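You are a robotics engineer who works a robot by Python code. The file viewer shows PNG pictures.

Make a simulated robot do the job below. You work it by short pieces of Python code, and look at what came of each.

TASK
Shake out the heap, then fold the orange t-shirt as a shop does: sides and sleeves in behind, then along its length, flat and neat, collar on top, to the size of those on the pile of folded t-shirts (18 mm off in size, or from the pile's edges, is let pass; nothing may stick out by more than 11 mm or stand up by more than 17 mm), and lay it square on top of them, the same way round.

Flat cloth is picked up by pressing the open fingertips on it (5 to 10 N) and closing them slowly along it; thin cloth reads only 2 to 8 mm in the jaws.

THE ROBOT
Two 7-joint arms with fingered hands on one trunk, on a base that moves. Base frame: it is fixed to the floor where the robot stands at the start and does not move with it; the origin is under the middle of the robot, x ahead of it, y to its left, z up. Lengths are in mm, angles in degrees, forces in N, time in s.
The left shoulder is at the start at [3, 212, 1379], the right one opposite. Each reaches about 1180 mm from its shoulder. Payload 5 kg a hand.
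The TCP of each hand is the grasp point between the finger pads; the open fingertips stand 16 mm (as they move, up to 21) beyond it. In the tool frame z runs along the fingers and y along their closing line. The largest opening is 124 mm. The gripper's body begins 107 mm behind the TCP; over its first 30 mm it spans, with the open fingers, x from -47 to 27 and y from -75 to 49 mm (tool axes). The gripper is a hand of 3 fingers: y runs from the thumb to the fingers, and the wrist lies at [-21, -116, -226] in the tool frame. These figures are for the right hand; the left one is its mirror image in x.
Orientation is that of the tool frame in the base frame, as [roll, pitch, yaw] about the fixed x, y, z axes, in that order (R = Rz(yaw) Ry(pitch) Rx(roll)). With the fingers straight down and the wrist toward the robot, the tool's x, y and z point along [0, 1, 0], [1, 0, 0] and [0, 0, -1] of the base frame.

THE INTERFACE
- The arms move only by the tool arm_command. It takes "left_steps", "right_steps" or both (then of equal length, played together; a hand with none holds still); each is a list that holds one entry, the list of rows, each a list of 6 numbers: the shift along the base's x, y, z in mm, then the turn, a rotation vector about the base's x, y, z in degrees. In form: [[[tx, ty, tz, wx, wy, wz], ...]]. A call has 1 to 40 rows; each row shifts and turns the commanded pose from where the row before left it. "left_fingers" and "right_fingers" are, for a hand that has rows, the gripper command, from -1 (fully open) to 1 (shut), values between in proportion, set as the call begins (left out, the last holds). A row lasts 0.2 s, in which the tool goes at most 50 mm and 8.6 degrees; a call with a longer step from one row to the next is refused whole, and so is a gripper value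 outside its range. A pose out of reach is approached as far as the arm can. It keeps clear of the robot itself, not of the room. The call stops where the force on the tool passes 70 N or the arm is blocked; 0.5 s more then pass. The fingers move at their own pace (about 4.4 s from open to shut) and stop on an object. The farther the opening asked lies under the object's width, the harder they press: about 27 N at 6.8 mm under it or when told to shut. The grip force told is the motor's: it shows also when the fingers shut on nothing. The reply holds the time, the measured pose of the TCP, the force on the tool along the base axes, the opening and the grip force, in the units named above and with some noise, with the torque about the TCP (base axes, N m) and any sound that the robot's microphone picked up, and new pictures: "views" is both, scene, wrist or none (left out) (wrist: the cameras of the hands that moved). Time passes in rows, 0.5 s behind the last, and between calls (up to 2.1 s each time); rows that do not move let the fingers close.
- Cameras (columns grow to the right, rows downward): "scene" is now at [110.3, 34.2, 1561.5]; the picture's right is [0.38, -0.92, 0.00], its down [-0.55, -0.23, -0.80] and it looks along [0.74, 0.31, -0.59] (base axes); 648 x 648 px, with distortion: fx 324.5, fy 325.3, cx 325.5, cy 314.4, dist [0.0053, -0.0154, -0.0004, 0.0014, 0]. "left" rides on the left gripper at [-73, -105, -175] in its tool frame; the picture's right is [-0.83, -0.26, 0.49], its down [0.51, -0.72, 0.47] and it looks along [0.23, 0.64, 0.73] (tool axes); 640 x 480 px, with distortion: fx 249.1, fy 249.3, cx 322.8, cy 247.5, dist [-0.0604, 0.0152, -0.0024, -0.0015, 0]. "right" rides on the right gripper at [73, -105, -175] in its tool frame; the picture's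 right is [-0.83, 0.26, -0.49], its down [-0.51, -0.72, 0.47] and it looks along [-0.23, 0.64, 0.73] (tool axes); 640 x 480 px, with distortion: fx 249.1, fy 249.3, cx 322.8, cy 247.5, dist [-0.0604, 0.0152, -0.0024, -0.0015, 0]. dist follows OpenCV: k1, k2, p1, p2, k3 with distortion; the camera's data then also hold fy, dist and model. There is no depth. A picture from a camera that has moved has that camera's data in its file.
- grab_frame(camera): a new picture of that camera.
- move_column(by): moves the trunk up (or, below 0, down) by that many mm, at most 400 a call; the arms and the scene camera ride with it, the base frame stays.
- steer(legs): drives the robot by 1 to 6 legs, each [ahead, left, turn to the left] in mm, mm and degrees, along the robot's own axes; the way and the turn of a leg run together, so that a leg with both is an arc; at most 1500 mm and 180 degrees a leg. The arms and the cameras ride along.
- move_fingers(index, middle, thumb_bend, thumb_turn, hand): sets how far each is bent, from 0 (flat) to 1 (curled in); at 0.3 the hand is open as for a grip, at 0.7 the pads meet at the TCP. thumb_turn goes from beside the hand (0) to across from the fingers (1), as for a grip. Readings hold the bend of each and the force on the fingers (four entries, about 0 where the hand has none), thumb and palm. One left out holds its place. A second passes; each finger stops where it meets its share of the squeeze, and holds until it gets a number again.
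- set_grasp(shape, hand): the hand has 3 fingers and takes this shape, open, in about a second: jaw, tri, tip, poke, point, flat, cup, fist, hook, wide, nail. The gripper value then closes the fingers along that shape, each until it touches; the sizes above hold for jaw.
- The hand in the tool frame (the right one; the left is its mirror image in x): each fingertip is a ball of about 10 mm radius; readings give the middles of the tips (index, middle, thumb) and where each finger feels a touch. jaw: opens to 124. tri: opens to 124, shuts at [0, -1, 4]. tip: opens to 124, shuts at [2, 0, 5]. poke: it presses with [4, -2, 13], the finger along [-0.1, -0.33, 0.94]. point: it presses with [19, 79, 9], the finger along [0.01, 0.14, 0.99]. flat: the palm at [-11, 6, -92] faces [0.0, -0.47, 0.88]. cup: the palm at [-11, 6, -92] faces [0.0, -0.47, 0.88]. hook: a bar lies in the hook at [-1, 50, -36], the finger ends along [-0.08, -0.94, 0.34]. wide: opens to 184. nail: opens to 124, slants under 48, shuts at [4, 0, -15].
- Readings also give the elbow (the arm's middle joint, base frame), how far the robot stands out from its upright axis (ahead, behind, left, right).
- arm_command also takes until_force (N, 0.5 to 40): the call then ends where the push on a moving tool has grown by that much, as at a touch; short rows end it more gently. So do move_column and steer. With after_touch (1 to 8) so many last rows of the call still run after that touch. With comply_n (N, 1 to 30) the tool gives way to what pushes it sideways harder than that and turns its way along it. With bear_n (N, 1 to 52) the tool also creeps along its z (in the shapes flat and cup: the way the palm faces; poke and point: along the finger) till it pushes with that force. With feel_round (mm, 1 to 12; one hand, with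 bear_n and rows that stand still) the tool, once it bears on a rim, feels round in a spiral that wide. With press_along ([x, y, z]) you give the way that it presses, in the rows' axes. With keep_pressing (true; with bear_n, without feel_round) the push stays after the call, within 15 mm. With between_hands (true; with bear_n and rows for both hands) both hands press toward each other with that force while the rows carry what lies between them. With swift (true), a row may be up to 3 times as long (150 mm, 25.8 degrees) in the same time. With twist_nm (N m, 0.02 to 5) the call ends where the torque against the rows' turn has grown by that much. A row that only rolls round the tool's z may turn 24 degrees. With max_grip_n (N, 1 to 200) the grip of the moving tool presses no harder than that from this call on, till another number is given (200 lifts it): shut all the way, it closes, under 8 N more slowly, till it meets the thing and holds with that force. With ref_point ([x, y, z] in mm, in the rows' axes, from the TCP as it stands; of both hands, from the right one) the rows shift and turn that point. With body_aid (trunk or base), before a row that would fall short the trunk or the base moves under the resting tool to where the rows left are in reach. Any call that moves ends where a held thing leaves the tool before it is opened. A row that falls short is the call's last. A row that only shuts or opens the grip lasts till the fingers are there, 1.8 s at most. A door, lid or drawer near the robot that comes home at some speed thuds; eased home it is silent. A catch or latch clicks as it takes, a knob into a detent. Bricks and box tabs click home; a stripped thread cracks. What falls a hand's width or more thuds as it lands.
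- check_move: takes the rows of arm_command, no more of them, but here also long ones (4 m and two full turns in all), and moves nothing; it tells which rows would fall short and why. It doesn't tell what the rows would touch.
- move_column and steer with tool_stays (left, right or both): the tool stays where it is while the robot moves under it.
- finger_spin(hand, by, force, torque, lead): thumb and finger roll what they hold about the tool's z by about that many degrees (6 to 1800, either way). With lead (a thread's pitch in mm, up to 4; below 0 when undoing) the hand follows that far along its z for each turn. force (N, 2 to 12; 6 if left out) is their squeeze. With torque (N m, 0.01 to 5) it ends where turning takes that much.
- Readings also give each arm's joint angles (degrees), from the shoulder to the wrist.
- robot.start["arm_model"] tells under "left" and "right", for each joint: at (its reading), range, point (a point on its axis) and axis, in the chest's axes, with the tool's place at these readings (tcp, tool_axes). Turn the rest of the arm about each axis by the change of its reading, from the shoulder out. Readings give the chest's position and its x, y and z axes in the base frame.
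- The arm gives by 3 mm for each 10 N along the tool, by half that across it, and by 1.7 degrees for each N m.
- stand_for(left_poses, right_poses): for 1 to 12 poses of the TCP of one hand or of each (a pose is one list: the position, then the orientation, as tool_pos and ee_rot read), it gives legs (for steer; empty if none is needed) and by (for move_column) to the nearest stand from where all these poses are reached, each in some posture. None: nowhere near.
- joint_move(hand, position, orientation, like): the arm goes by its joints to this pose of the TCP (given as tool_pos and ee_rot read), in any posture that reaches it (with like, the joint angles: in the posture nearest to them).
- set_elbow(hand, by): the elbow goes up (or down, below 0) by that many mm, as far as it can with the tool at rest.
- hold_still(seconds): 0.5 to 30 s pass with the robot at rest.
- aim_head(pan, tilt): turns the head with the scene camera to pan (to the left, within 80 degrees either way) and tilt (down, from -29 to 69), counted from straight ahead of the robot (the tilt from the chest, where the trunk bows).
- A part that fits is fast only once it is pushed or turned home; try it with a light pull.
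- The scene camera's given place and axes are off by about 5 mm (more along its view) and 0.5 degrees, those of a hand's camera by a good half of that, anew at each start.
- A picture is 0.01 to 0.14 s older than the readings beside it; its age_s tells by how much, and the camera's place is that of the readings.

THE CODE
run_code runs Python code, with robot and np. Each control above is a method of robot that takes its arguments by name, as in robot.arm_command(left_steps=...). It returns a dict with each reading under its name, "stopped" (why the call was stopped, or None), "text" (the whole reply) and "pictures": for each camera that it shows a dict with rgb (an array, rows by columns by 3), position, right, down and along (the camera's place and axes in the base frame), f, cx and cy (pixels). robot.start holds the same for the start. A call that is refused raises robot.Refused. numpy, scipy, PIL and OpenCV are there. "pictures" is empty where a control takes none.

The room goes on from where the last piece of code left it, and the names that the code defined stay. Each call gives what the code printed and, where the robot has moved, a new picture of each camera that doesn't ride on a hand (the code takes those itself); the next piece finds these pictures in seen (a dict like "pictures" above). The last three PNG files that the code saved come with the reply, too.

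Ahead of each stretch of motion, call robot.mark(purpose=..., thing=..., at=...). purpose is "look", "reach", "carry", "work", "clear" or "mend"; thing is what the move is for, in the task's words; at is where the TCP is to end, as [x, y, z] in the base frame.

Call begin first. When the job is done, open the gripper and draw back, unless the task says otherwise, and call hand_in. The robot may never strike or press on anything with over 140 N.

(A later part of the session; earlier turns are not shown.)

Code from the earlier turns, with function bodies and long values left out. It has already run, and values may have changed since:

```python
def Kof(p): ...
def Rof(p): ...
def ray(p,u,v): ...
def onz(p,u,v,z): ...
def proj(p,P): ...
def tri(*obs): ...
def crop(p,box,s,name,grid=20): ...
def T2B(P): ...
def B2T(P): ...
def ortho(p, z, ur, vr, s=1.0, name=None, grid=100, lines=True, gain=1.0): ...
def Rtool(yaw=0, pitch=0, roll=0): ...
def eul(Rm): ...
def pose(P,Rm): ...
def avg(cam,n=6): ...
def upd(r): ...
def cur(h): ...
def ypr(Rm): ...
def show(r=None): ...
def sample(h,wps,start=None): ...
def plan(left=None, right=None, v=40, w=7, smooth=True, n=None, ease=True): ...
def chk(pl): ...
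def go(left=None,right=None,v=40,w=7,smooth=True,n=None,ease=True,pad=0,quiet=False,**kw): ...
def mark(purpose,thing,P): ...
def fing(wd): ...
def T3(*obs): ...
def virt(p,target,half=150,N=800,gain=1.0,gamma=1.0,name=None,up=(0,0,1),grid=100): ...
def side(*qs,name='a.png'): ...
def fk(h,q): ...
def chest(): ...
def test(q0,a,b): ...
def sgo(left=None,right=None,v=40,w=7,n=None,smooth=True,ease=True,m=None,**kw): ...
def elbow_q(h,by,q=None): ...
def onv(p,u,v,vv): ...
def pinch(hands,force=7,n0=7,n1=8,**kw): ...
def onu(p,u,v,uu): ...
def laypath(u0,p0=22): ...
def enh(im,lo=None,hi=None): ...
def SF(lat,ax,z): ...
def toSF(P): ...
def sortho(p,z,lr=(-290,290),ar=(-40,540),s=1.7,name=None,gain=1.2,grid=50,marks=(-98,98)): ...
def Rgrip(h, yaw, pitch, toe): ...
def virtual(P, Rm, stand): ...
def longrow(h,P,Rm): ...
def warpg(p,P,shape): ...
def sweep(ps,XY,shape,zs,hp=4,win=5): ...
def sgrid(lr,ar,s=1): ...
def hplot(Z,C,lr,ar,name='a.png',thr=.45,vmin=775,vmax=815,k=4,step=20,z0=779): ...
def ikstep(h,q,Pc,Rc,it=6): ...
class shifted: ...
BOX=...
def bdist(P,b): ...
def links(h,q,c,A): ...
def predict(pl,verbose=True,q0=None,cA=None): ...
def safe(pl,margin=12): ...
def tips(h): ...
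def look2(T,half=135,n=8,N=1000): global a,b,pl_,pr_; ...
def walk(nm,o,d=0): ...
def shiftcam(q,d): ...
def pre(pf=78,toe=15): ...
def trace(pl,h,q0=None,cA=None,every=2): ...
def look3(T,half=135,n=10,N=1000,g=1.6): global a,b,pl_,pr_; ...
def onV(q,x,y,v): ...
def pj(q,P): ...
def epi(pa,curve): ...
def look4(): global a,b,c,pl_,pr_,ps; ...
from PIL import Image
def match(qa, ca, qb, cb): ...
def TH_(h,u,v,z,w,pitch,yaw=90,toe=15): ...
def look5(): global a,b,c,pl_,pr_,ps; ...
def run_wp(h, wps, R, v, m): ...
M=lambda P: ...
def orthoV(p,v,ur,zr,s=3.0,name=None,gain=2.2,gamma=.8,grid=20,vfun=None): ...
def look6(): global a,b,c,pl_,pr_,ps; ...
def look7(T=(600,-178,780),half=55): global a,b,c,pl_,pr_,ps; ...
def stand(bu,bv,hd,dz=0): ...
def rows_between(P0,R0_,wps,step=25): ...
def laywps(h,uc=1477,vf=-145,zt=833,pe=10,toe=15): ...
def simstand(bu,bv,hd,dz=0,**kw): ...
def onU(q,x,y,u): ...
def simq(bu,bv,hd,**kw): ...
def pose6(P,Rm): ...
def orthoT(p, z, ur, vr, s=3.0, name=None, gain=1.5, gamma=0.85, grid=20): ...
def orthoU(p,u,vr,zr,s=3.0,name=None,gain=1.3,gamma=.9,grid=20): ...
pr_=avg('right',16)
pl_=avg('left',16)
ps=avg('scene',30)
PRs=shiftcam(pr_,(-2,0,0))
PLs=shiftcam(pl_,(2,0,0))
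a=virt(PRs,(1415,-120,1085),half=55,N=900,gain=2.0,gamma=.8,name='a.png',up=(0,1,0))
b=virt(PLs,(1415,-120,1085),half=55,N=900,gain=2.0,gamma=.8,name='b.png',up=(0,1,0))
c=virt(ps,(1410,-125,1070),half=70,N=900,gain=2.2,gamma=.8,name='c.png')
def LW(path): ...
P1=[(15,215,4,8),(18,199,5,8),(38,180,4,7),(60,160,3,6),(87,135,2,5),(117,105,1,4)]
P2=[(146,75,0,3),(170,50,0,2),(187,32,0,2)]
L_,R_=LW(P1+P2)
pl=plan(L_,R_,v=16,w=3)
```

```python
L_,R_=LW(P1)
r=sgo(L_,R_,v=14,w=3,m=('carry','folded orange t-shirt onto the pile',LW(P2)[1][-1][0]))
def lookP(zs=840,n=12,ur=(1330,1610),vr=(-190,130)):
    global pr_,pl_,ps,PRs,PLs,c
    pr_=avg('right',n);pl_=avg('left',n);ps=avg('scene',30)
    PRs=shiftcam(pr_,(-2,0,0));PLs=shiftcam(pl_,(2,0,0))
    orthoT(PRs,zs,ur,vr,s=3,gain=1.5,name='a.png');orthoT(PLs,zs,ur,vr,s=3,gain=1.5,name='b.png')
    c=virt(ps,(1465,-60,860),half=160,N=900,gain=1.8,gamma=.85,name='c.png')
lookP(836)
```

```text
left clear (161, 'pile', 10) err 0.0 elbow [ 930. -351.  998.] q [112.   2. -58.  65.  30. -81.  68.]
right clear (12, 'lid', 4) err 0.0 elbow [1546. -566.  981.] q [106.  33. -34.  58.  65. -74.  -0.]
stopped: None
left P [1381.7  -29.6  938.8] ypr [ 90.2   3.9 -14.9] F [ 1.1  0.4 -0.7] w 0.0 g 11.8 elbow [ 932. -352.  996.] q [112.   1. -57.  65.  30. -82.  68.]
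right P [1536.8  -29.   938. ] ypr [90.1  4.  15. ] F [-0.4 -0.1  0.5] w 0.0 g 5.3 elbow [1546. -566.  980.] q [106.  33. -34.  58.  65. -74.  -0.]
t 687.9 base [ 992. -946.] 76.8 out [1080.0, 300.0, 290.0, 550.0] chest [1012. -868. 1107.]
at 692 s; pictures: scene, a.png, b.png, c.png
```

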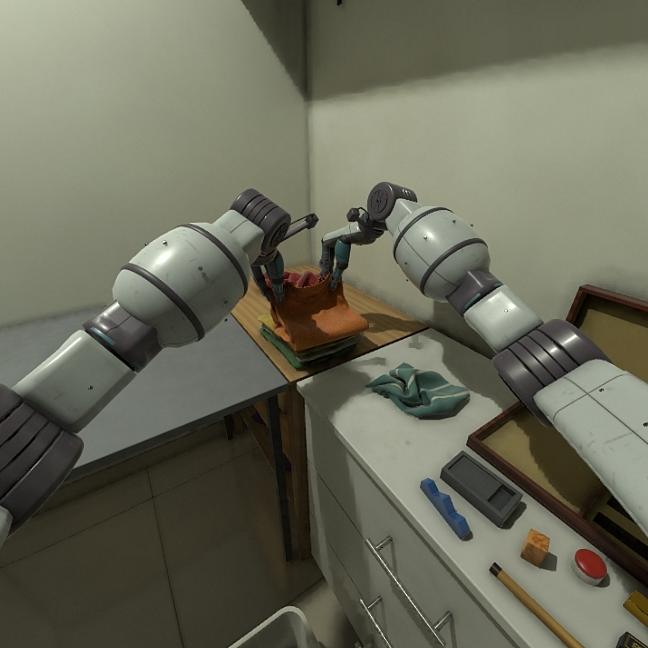

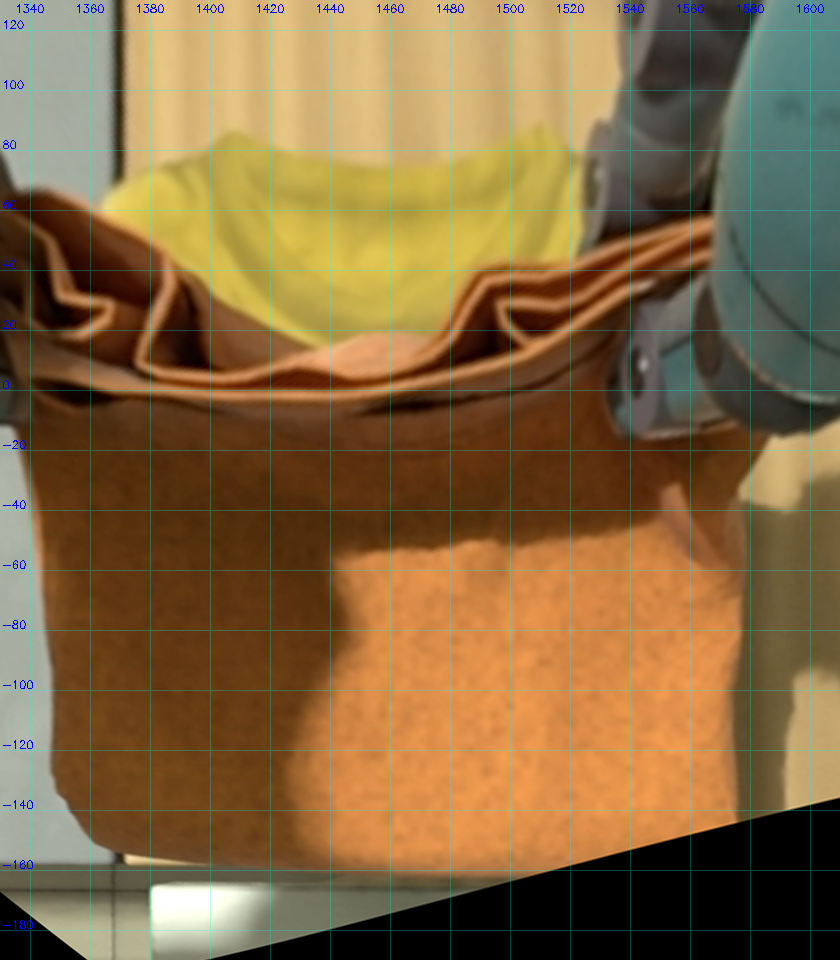

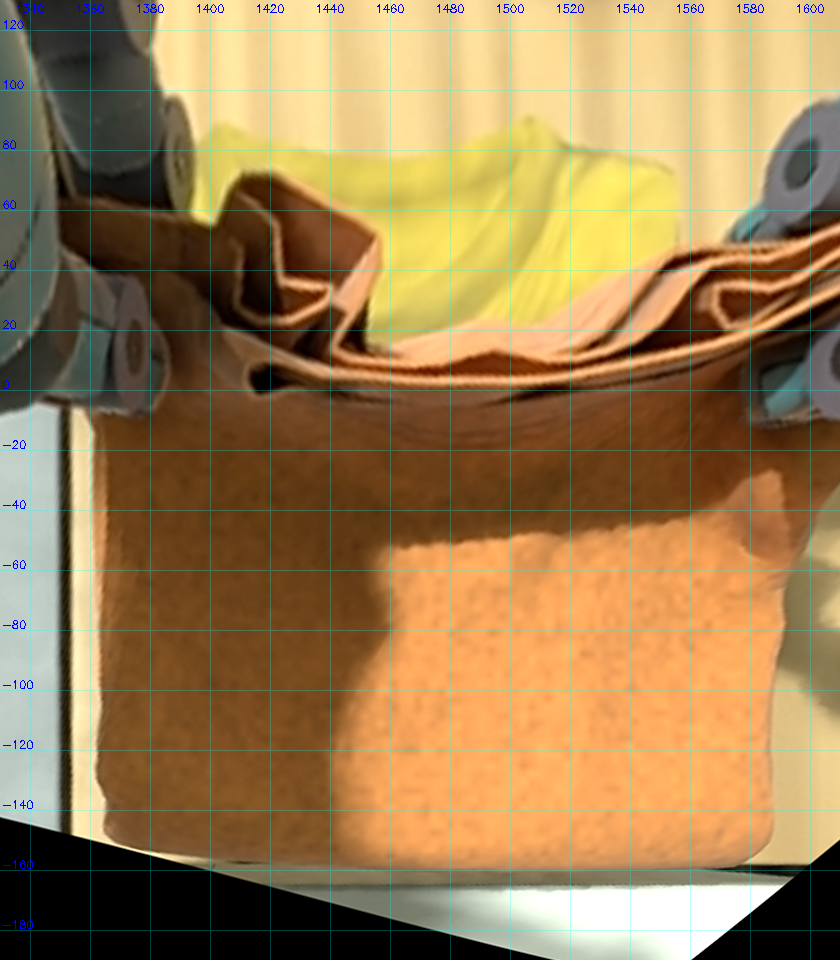

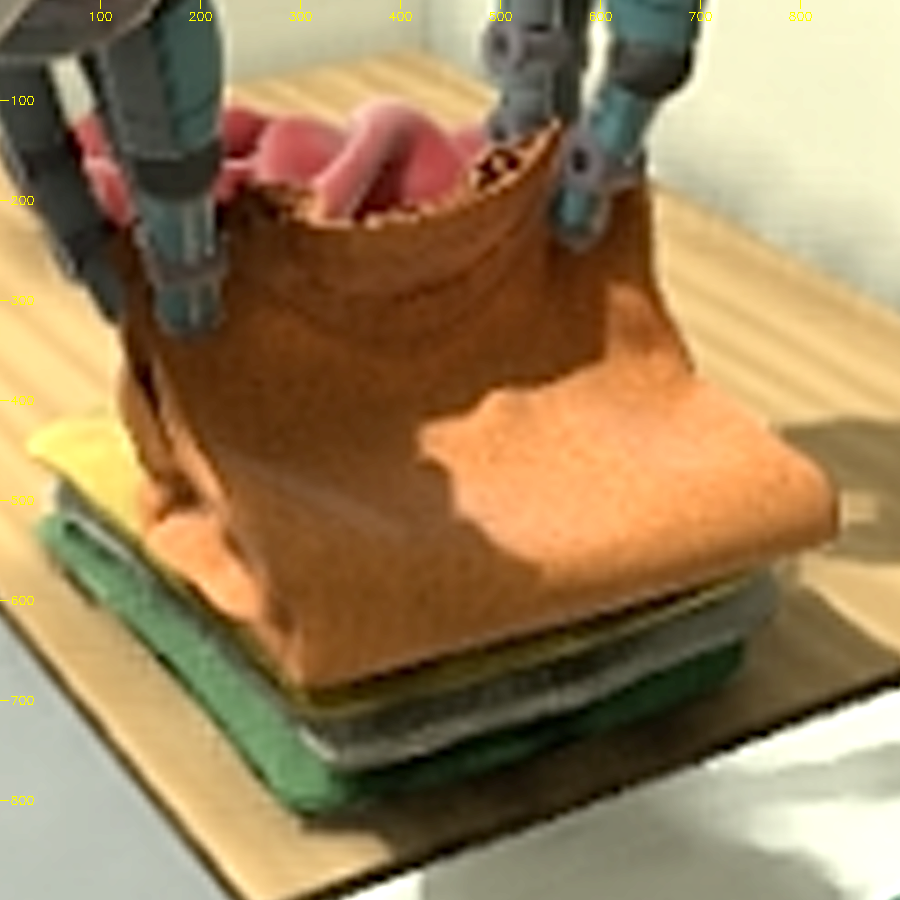

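```python
P2=[(143,76,0,3),(166,52,0,2),(183,34,0,2)]
L_,R_=LW(P2)
r=sgo(L_,R_,v=12,w=3,m=('carry','folded orange t-shirt onto the pile',R_[-1][0]))
lookP(850)
print(tips('left'),tips('right'))
```

```text
left clear (91, 'pile', 10) err 0.0 elbow [ 965. -362.  996.] q [111.  -3. -57.  47.  31. -70.  61.]
right clear (59, 'lid', 4) err 0.0 elbow [1480. -504. 1014.] q [112.  22. -36.  32.  64. -67. -12.]
stopped: None
left P [1381.6   35.9  870.2] ypr [ 89.9   2.  -15.1] F [ 1.1 -0.8  1.7] w 0.0 g 12.7 elbow [ 959. -358. 1008.] q [113.  -2. -62.  47.  35. -68.  63.]
right P [1535.6   36.1  871.2] ypr [90.3  1.9 15.1] F [-0.8 -1.9  4.1] w 0.0 g 10.9 elbow [1478. -502. 1017.] q [112.  22. -35.  32.  64. -67. -13.]
t 694.7 base [ 992. -946.] 76.8 out [1140.0, 300.0, 290.0, 500.0] chest [1011. -869. 1107.]
[[1392.2   41.9  866.7]
 [1368.2   40.   861.5]
 [1382.5   21.3  864.2]] [[1526.4   42.4  868.5]
 [1549.6   42.   861. ]
 [1533.4   18.8  865.9]]
at 696 s; pictures: scene, a.png, b.png, c.png
```

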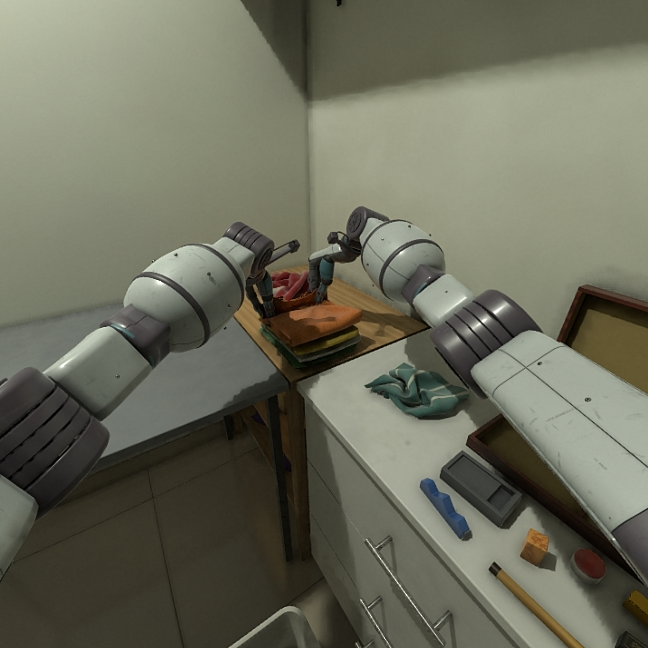

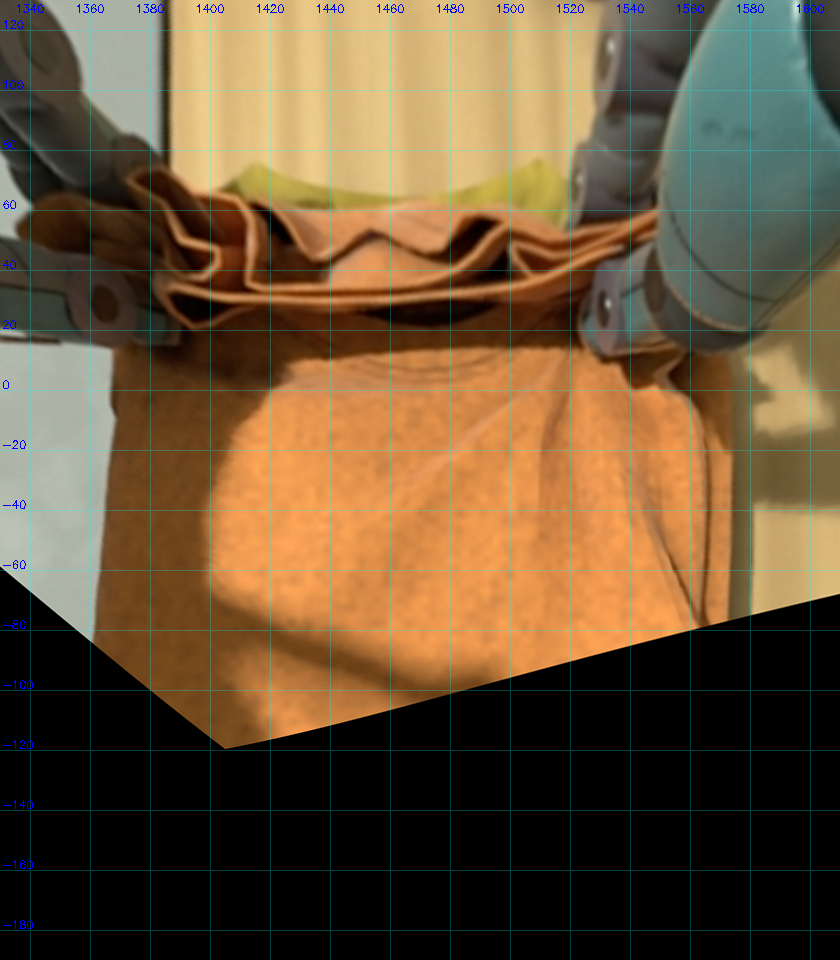

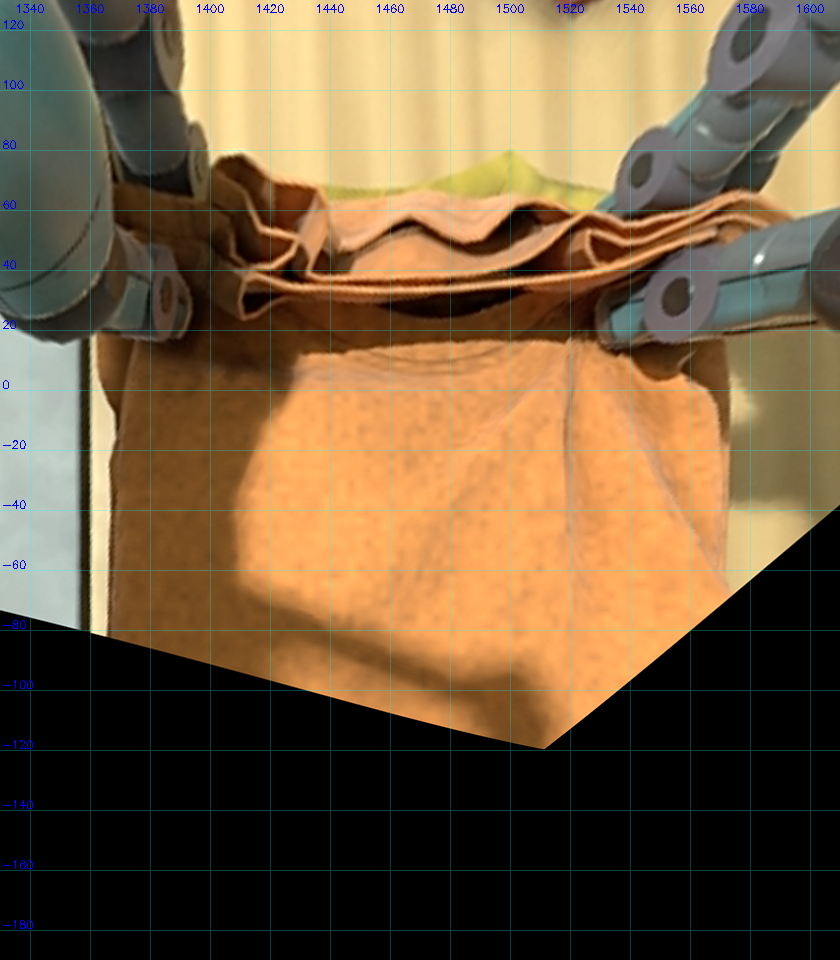

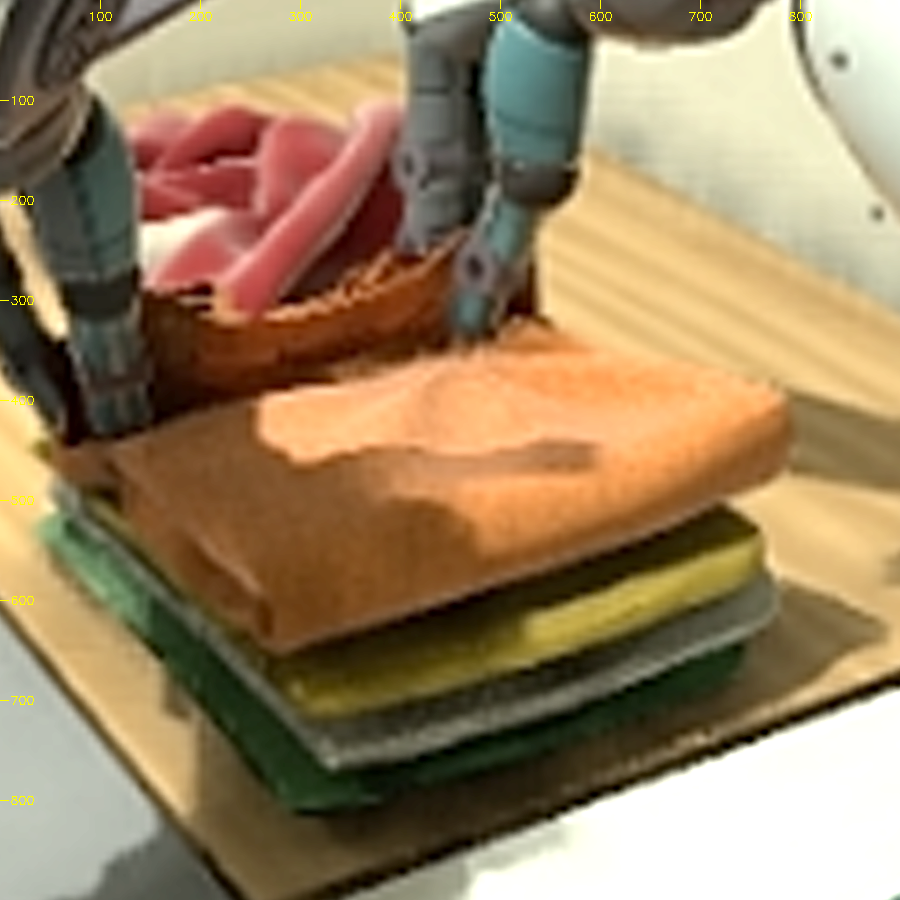

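```python
for z in (840,850,860,870):
    print(z,[B2T(onz(c,x,y,z)).round()[:2].tolist() for x,y in [(272,650),(500,572),(780,478),(790,405),(258,595)]])
print('yellow',[B2T(onz(c,x,y,820)).round()[:2].tolist() for x,y in [(305,716),(520,668),(762,570)]])
A_=virt(PRs,(1465,-10,860),half=130,N=900,gain=1.5,gamma=.85,name='a.png',up=(0,1,0))
B_=virt(PLs,(1465,-10,860),half=130,N=900,gain=1.5,gamma=.85,name='b.png',up=(0,1,0))
c2=virt(ps,(1440,-90,850),half=110,N=900,gain=2.2,gamma=.8,name='c.png')
```

```text
840 [[1365.0, -115.0], [1454.0, -112.0], [1576.0, -109.0], [1615.0, -65.0], [1376.0, -83.0]]
850 [[1358.0, -129.0], [1445.0, -126.0], [1565.0, -123.0], [1603.0, -80.0], [1369.0, -97.0]]
860 [[1352.0, -142.0], [1436.0, -139.0], [1553.0, -136.0], [1590.0, -95.0], [1363.0, -112.0]]
870 [[1345.0, -156.0], [1428.0, -153.0], [1542.0, -150.0], [1578.0, -109.0], [1356.0, -126.0]]
yellow [[1370.0, -128.0], [1445.0, -140.0], [1552.0, -131.0]]
at 696 s; pictures: a.png, b.png, c.png
```

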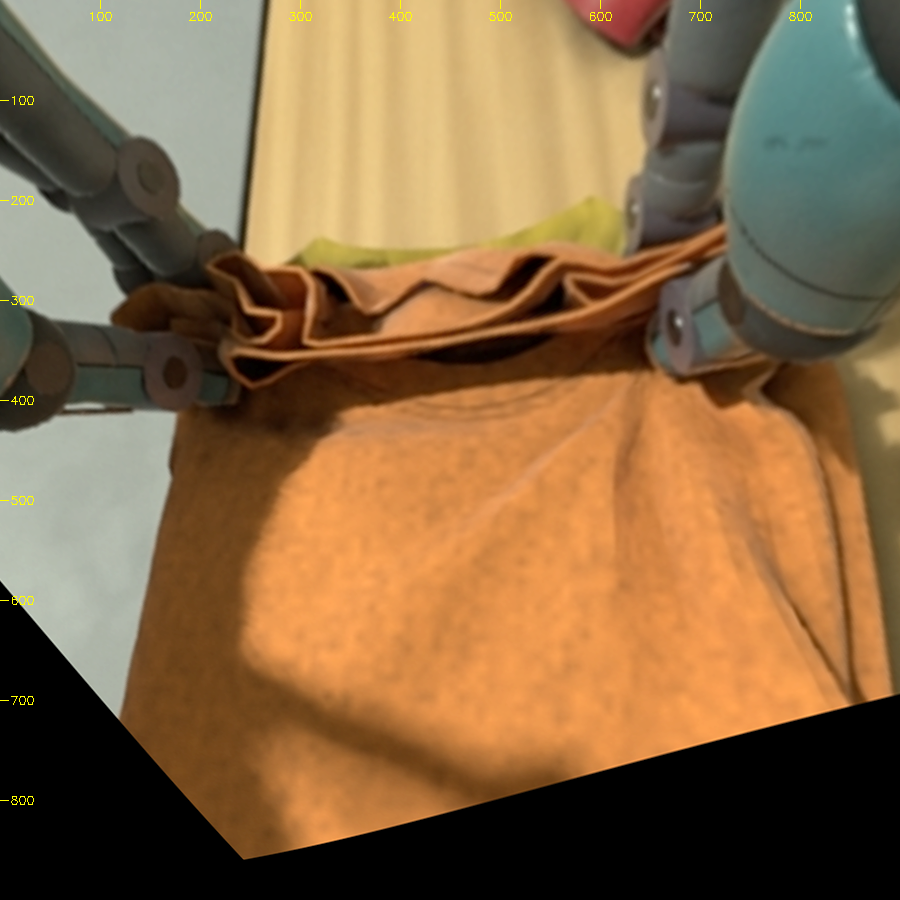

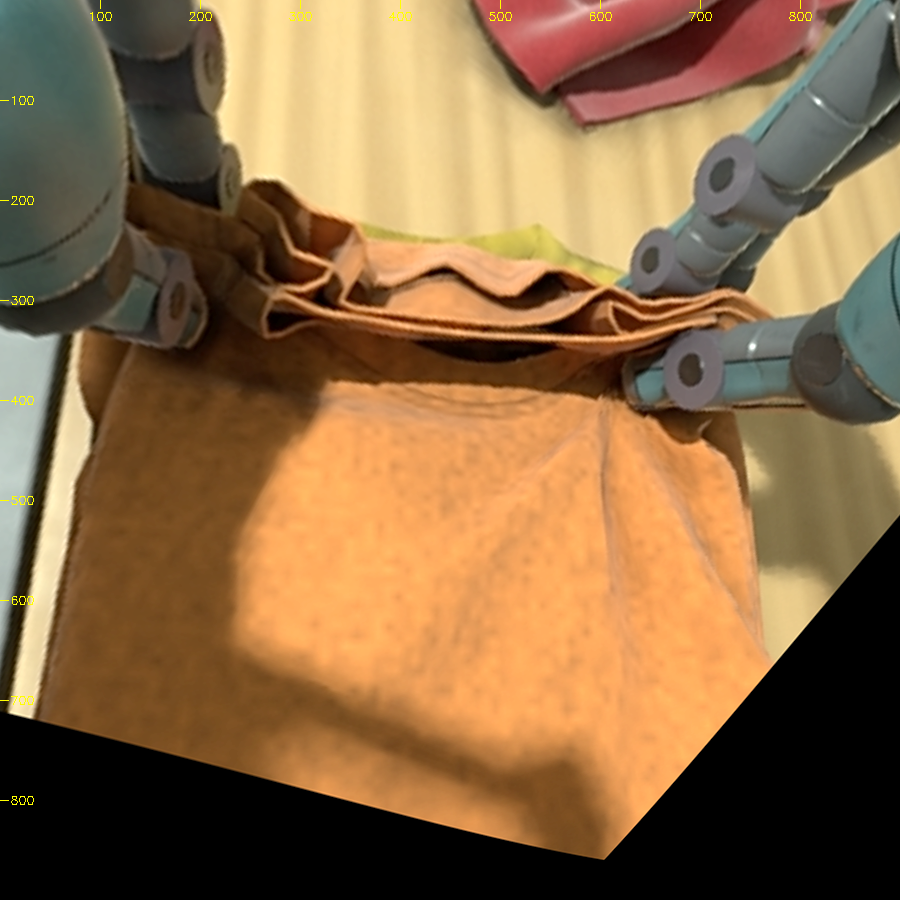

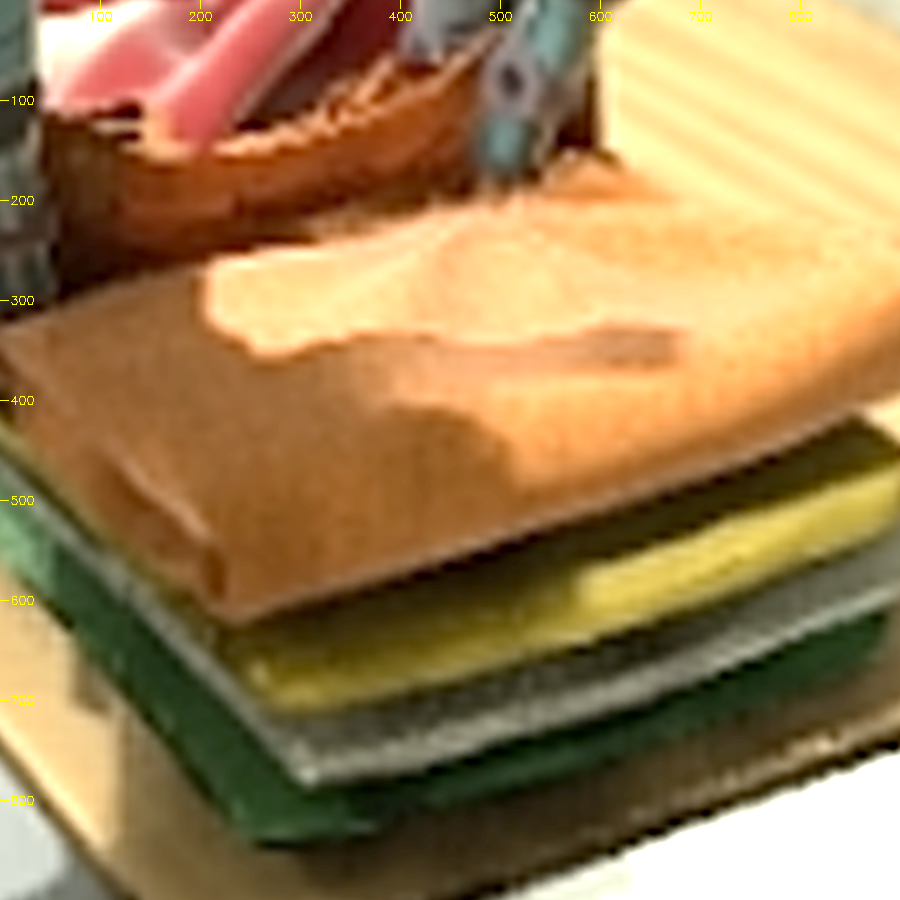

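```python
PR4,PL4,PS4=pr_,pl_,ps
for z in (835,840,845,850,855,860):
    print(z,'half',[B2T(onz(c,x,y,z)).round()[:2].tolist() for x,y in [(300,686),(560,613),(830,543)]],' now',[B2T(onz(c,x,y,z)).round()[:2].tolist() for x,y in [(272,650),(520,567),(780,478)]])
for P in [(1368,-150,845),(1368,-130,845),(1368,-150,860),(1570,-150,845),(1570,-130,845),(1570,-150,860)]: print(P,pj(c,P))
c3=virt(ps,(1560,-130,845),half=70,N=900,gain=1.8,gamma=.8,name='a.png')
c4=virt(ps,(1375,-110,845),half=70,N=900,gain=3,gamma=.8,name='b.png')
Image.fromarray(np.hstack([pl_['rgb'],pr_['rgb']])).save('c.png')
```

```text
835 half [[1367.0, -131.0], [1462.0, -138.0], [1568.0, -148.0]]  now [[1368.0, -108.0], [1466.0, -106.0], [1582.0, -102.0]]
840 half [[1363.0, -138.0], [1457.0, -144.0], [1563.0, -154.0]]  now [[1365.0, -115.0], [1461.0, -113.0], [1576.0, -109.0]]
845 half [[1360.0, -144.0], [1453.0, -151.0], [1557.0, -161.0]]  now [[1362.0, -122.0], [1457.0, -120.0], [1571.0, -116.0]]
850 half [[1357.0, -151.0], [1448.0, -157.0], [1551.0, -167.0]]  now [[1358.0, -129.0], [1453.0, -126.0], [1565.0, -123.0]]
855 half [[1353.0, -158.0], [1444.0, -164.0], [1546.0, -174.0]]  now [[1355.0, -136.0], [1448.0, -133.0], [1559.0, -129.0]]
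860 half [[1350.0, -164.0], [1440.0, -170.0], [1540.0, -180.0]]  now [[1352.0, -142.0], [1444.0, -140.0], [1553.0, -136.0]]
(1368, -150, 845) [331.04204853 687.13813313]
(1368, -130, 845) [301.1461457  656.60373447]
(1368, -150, 860) [329.88110228 646.77988547]
(1570, -150, 845) [839.49701195 519.59195169]
(1570, -130, 845) [803.77276174 495.31120718]
(1570, -150, 860) [842.8794016  482.22551281]
at 696 s; pictures: a.png, b.png, c.png
```

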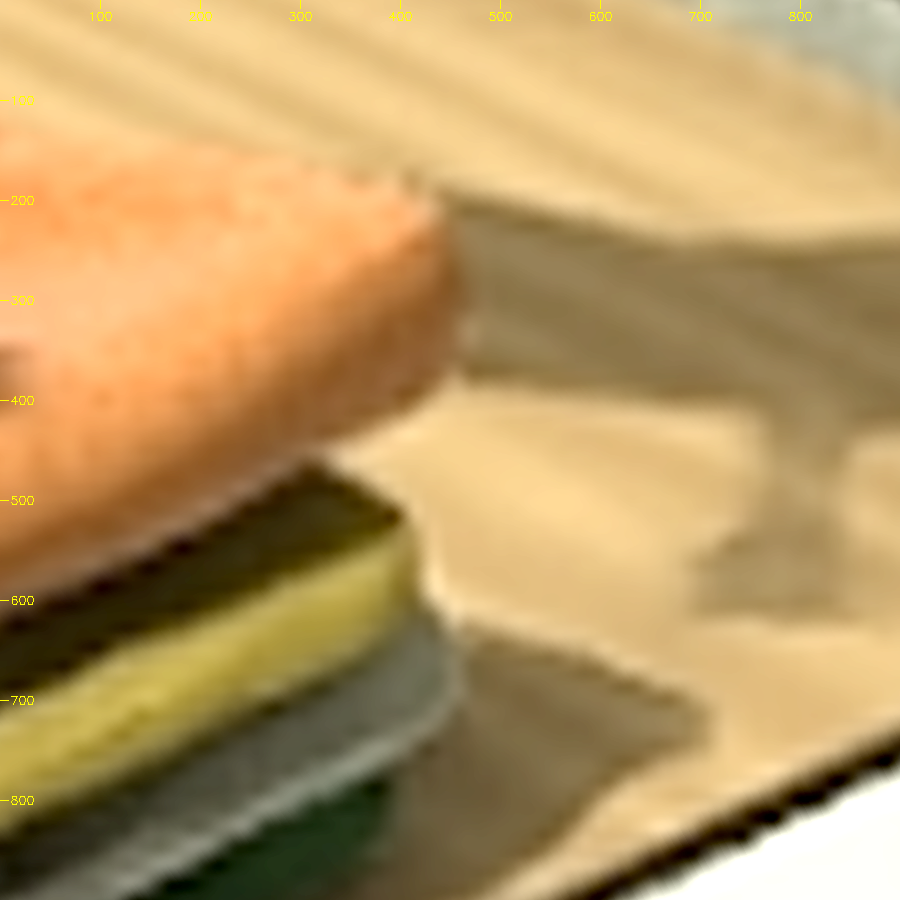

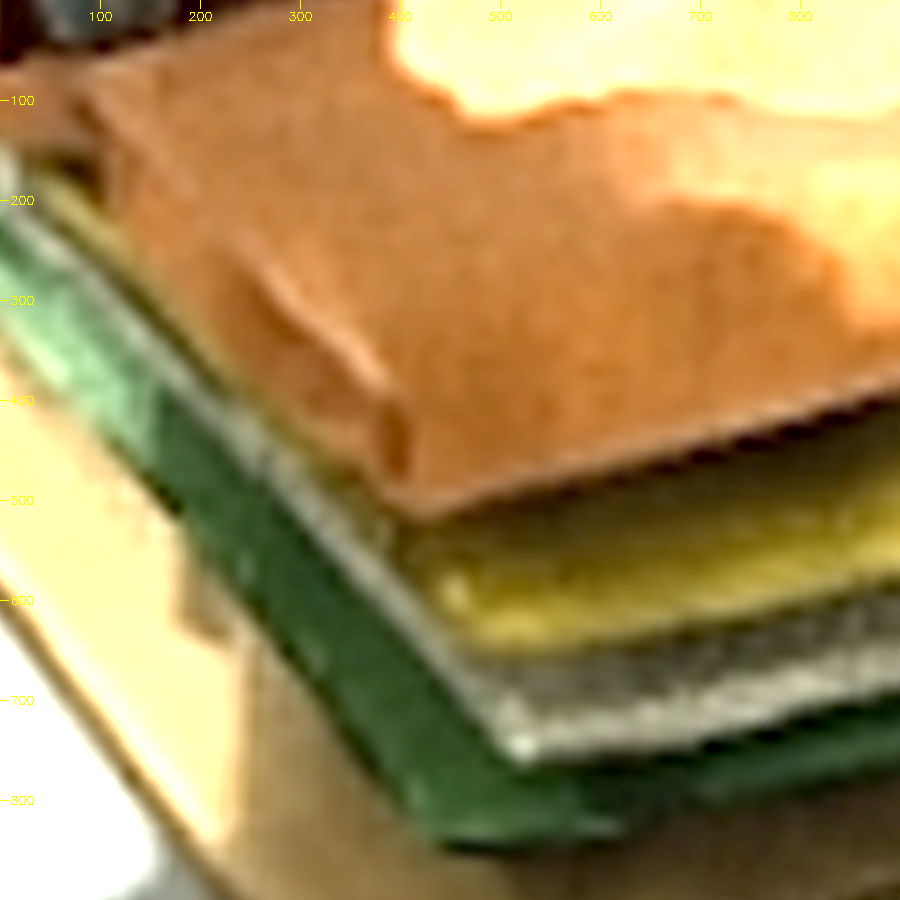

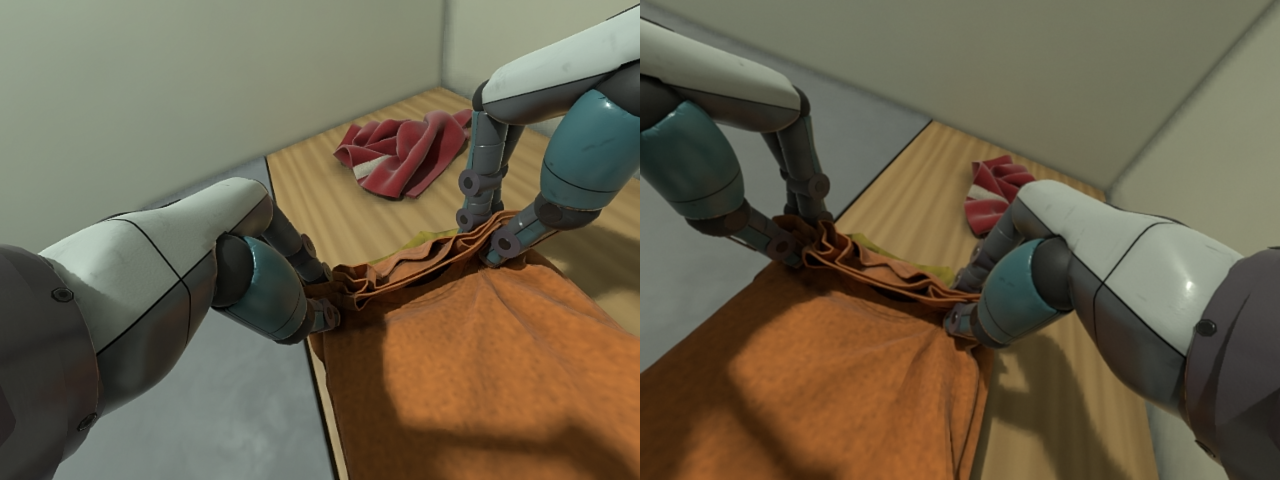

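```python
L_=[((1381.5,32,877),Rgrip('left',90,2,15)),((1381.5,15,881),Rgrip('left',90,2,15))]
R_=[((1536.5,32,878),Rgrip('right',90,2,15)),((1536.5,13,882),Rgrip('right',90,2,15))]
r=sgo(L_,R_,v=7,w=3,m=('carry','folded orange t-shirt square on the pile',R_[-1][0]))
lookP(865)
```

```text
left clear (96, 'pile', 10) err 0.0 elbow [ 945. -355. 1003.] q [113.  -0. -62.  53.  35. -72.  65.]
right clear (87, 'clutter', 2) err 0.0 elbow [1505. -527.  992.] q [108.  26. -35.  42.  64. -70.  -7.]
stopped: None
left P [1381.2   16.4  879.1] ypr [ 89.9   2.1 -15.1] F [ 1.1  1.  -0.1] w 0.0 g 12.0 elbow [ 945. -355. 1000.] q [112.   0. -62.  53.  34. -72.  65.]
right P [1536.3   14.3  878.8] ypr [89.7  2.  14.9] F [-0.4  1.   1.7] w 0.0 g 5.5 elbow [1505. -527.  990.] q [108.  26. -35.  43.  63. -70.  -7.]
t 697.9 base [ 992. -946.] 76.9 out [1120.0, 300.0, 290.0, 520.0] chest [1011. -868. 1107.]
at 706 s; pictures: scene, a.png, b.png, c.png
```

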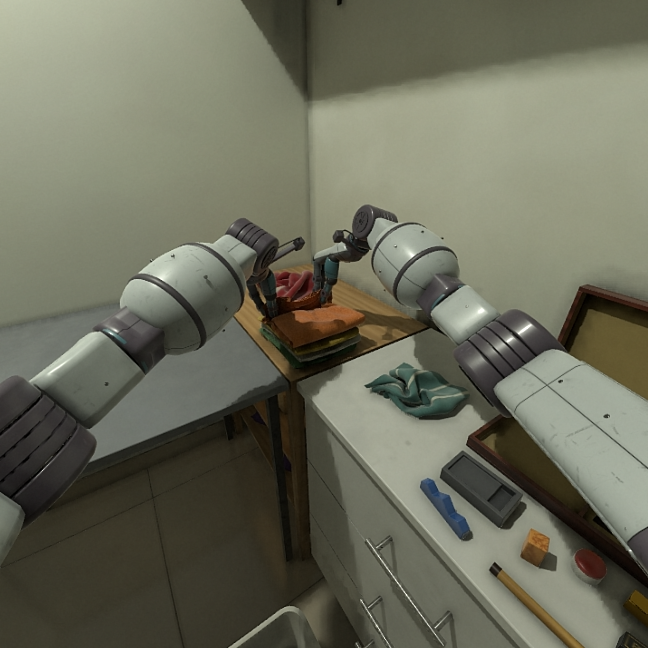

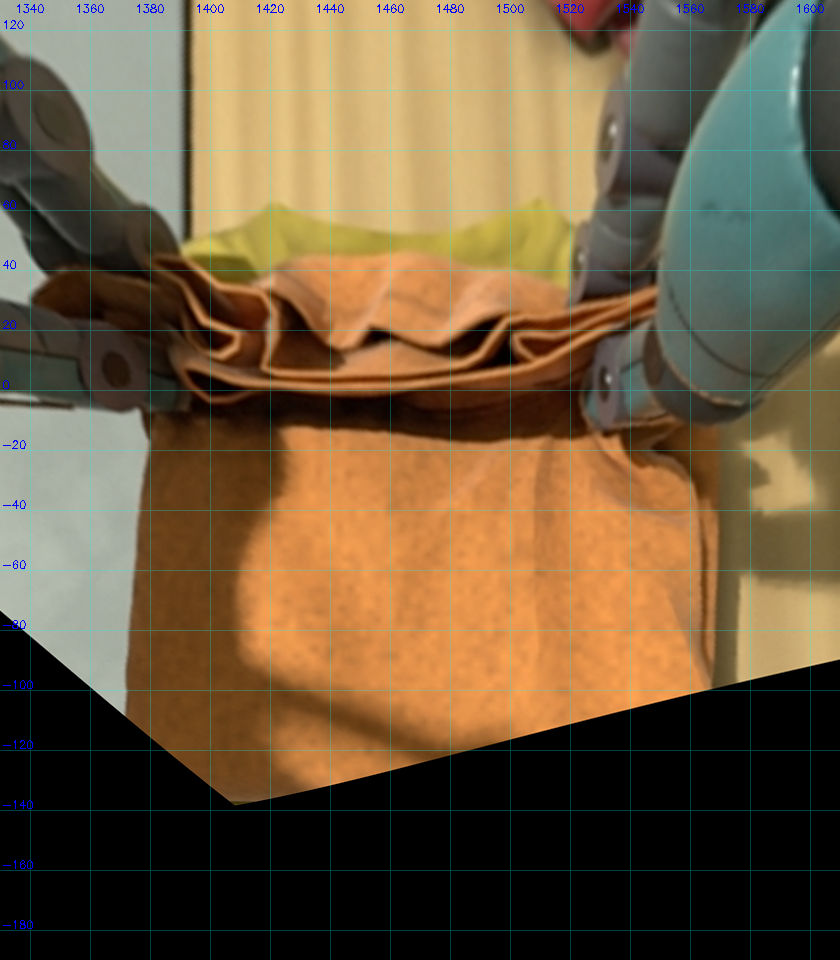

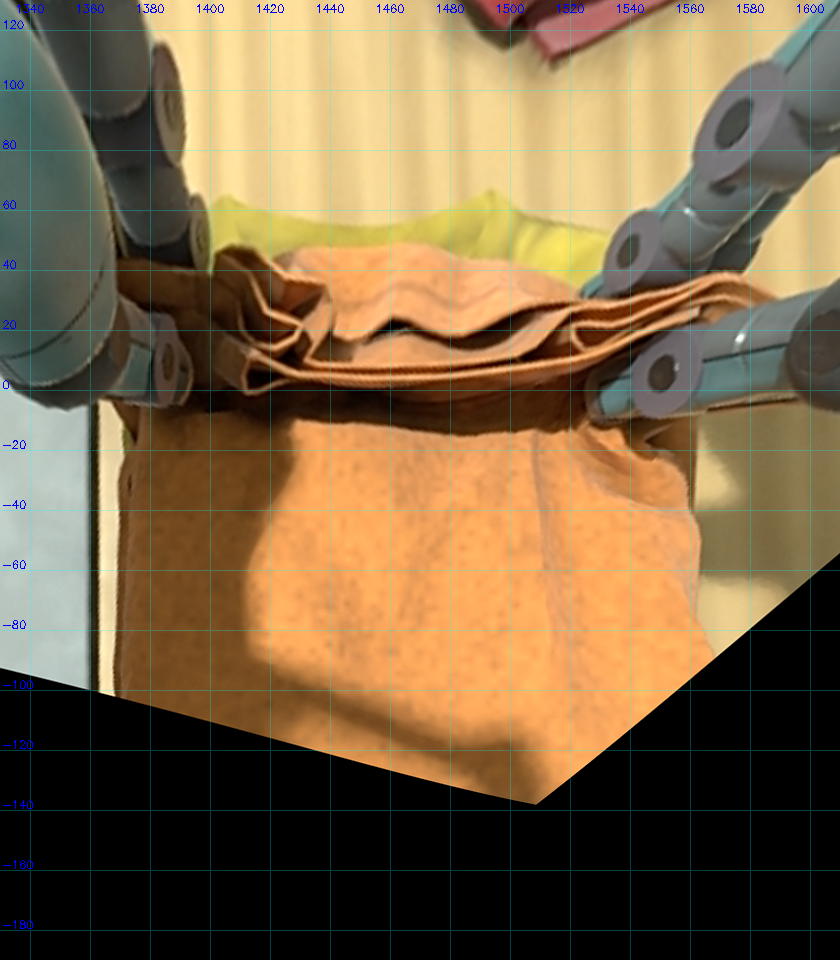

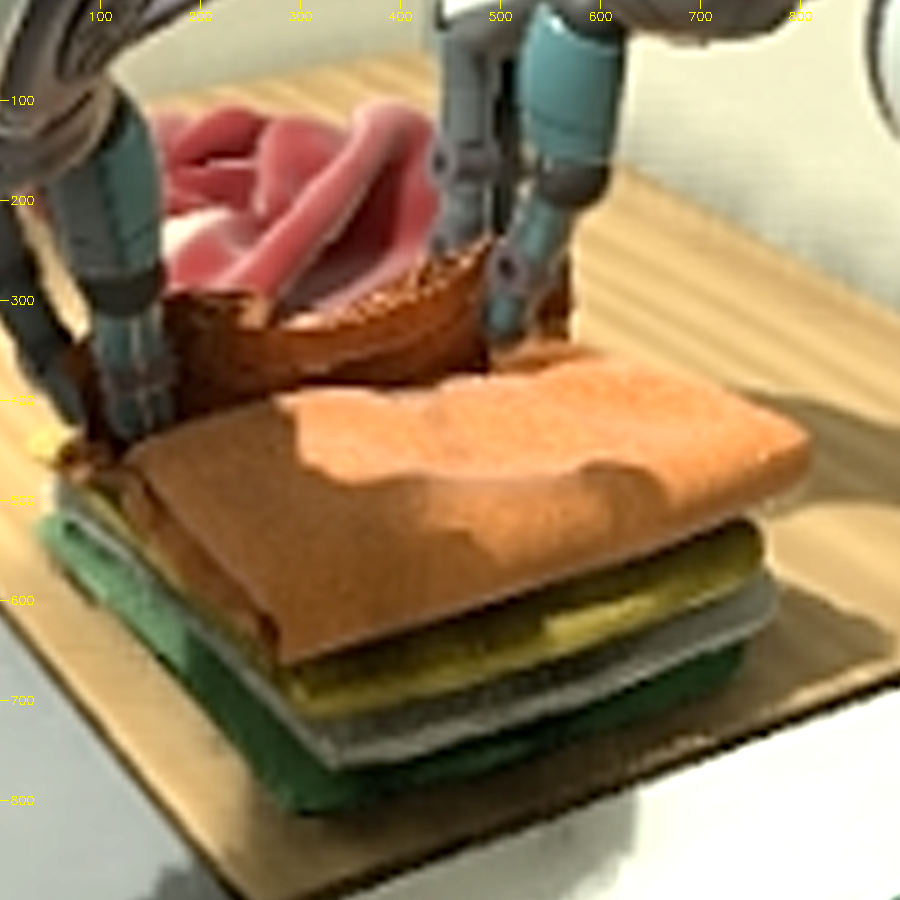

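```python
def LV(path,ul=1378.5,ur=1533.5):
    return ([((ul,v-dv/2,z),Rgrip('left',90,p,15)) for v,z,dv,p in path],[((ur,v+dv/2,z),Rgrip('right',90,p,15)) for v,z,dv,p in path])
PA=[(-18,935,0,4),(-85,1002,0,7),(-130,1040,2,8),(-157,1040,5,8),(-158,1014,5,8),(-140,1006,4,8),(-112,988,3,6),(-83,962,2,4),(-58,938,1,2)]
L_,R_=LV(PA);pl=plan(L_,R_,v=16,w=3);print(len(pl['left_steps'][0]),safe(pl,margin=-5));trace(pl,'right',every=4)
L2,R2=LV(PA+[(-36,905,0,-4),(-15,880,0,-8)]);pl2=plan(L2,R2,v=16,w=3);print(safe(pl2,margin=-5))
```

```text
left clear (107, 'pile', 10) err 0.0 elbow [ 914. -346. 1003.] q [113.   4. -61.  70.  35. -84.  72.]
right clear (5, 'lid', 4) err 0.0 elbow [1559. -583.  970.] q [103.  35. -33.  63.  65. -78.   3.]
27 True
r 0 [108.  27. -35.  44.  63. -70.  -6.] el [1508. -530.  989.] wr [1614. -113. 1093.] 0.0
r 4 [106.  31. -34.  56.  64. -74.  -1.] el [1537. -556.  983.] wr [1613. -149. 1141.] 0.0
r 8 [104.  36. -32.  67.  65. -77.   4.] el [1568. -590.  977.] wr [1613. -200. 1182.] 0.0
r 12 [103.  41. -29.  76.  67. -81.   9.] el [1593. -620.  980.] wr [1613. -251. 1225.] 0.0
r 16 [ 99.  45. -27.  85.  69. -82.  12.] el [1615. -657.  969.] wr [1612. -299. 1230.] 0.0
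r 20 [100.  42. -29.  78.  67. -79.   9.] el [1597. -634.  961.] wr [1612. -256. 1192.] 0.0
r 24 [102.  37. -32.  67.  65. -78.   5.] el [1569. -595.  967.] wr [1613. -198. 1158.] 0.0
r 26 [103.  35. -33.  63.  65. -78.   3.] el [1559. -583.  970.] wr [1613. -180. 1147.] 0.0
left clear (104, 'pile', 10) err 0.0 elbow [ 951. -355. 1007.] q [113.  -1. -59.  52.  41. -79.  63.]
right clear (5, 'lid', 4) err 0.0 elbow [1500. -518. 1013.] q [111.  25. -38.  39.  63. -79.  -5.]
True
at 709 s; pictures: scene
```

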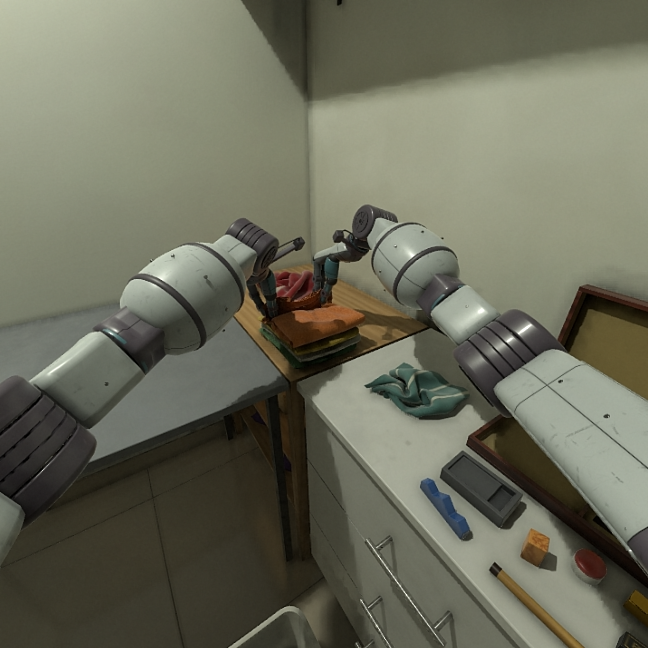

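```python
BOX['lid']=((1722,-960,780),(1900,-460,1070))
r=sgo(L_,R_,v=16,w=3,m=('mend','folded orange t-shirt, laid nearer on the pile',R_[-1][0]))
lookP(862,vr=(-220,100))
```

```text
left clear (107, 'pile', 10) err 0.0 elbow [ 914. -346. 1003.] q [113.   4. -61.  70.  35. -84.  72.]
right clear (17, 'lid', 4) err 0.0 elbow [1559. -583.  970.] q [103.  35. -33.  63.  65. -78.   3.]
stopped: None
left P [1378.4  -58.9  937.5] ypr [ 90.    2.1 -14.6] F [ 1.   0.3 -0.5] w 0.0 g 11.8 elbow [ 913. -345. 1006.] q [113.   4. -62.  70.  35. -84.  72.]
right P [1533.4  -57.3  937.8] ypr [90.2  2.1 15.1] F [-0.4 -0.7  0.6] w 0.0 g 5.2 elbow [1560. -584.  971.] q [103.  35. -34.  63.  66. -77.   3.]
t 717.4 base [ 992. -946.] 76.8 out [1050.0, 300.0, 310.0, 560.0] chest [1011. -868. 1107.]
at 717 s; pictures: scene, a.png, b.png, c.png
```

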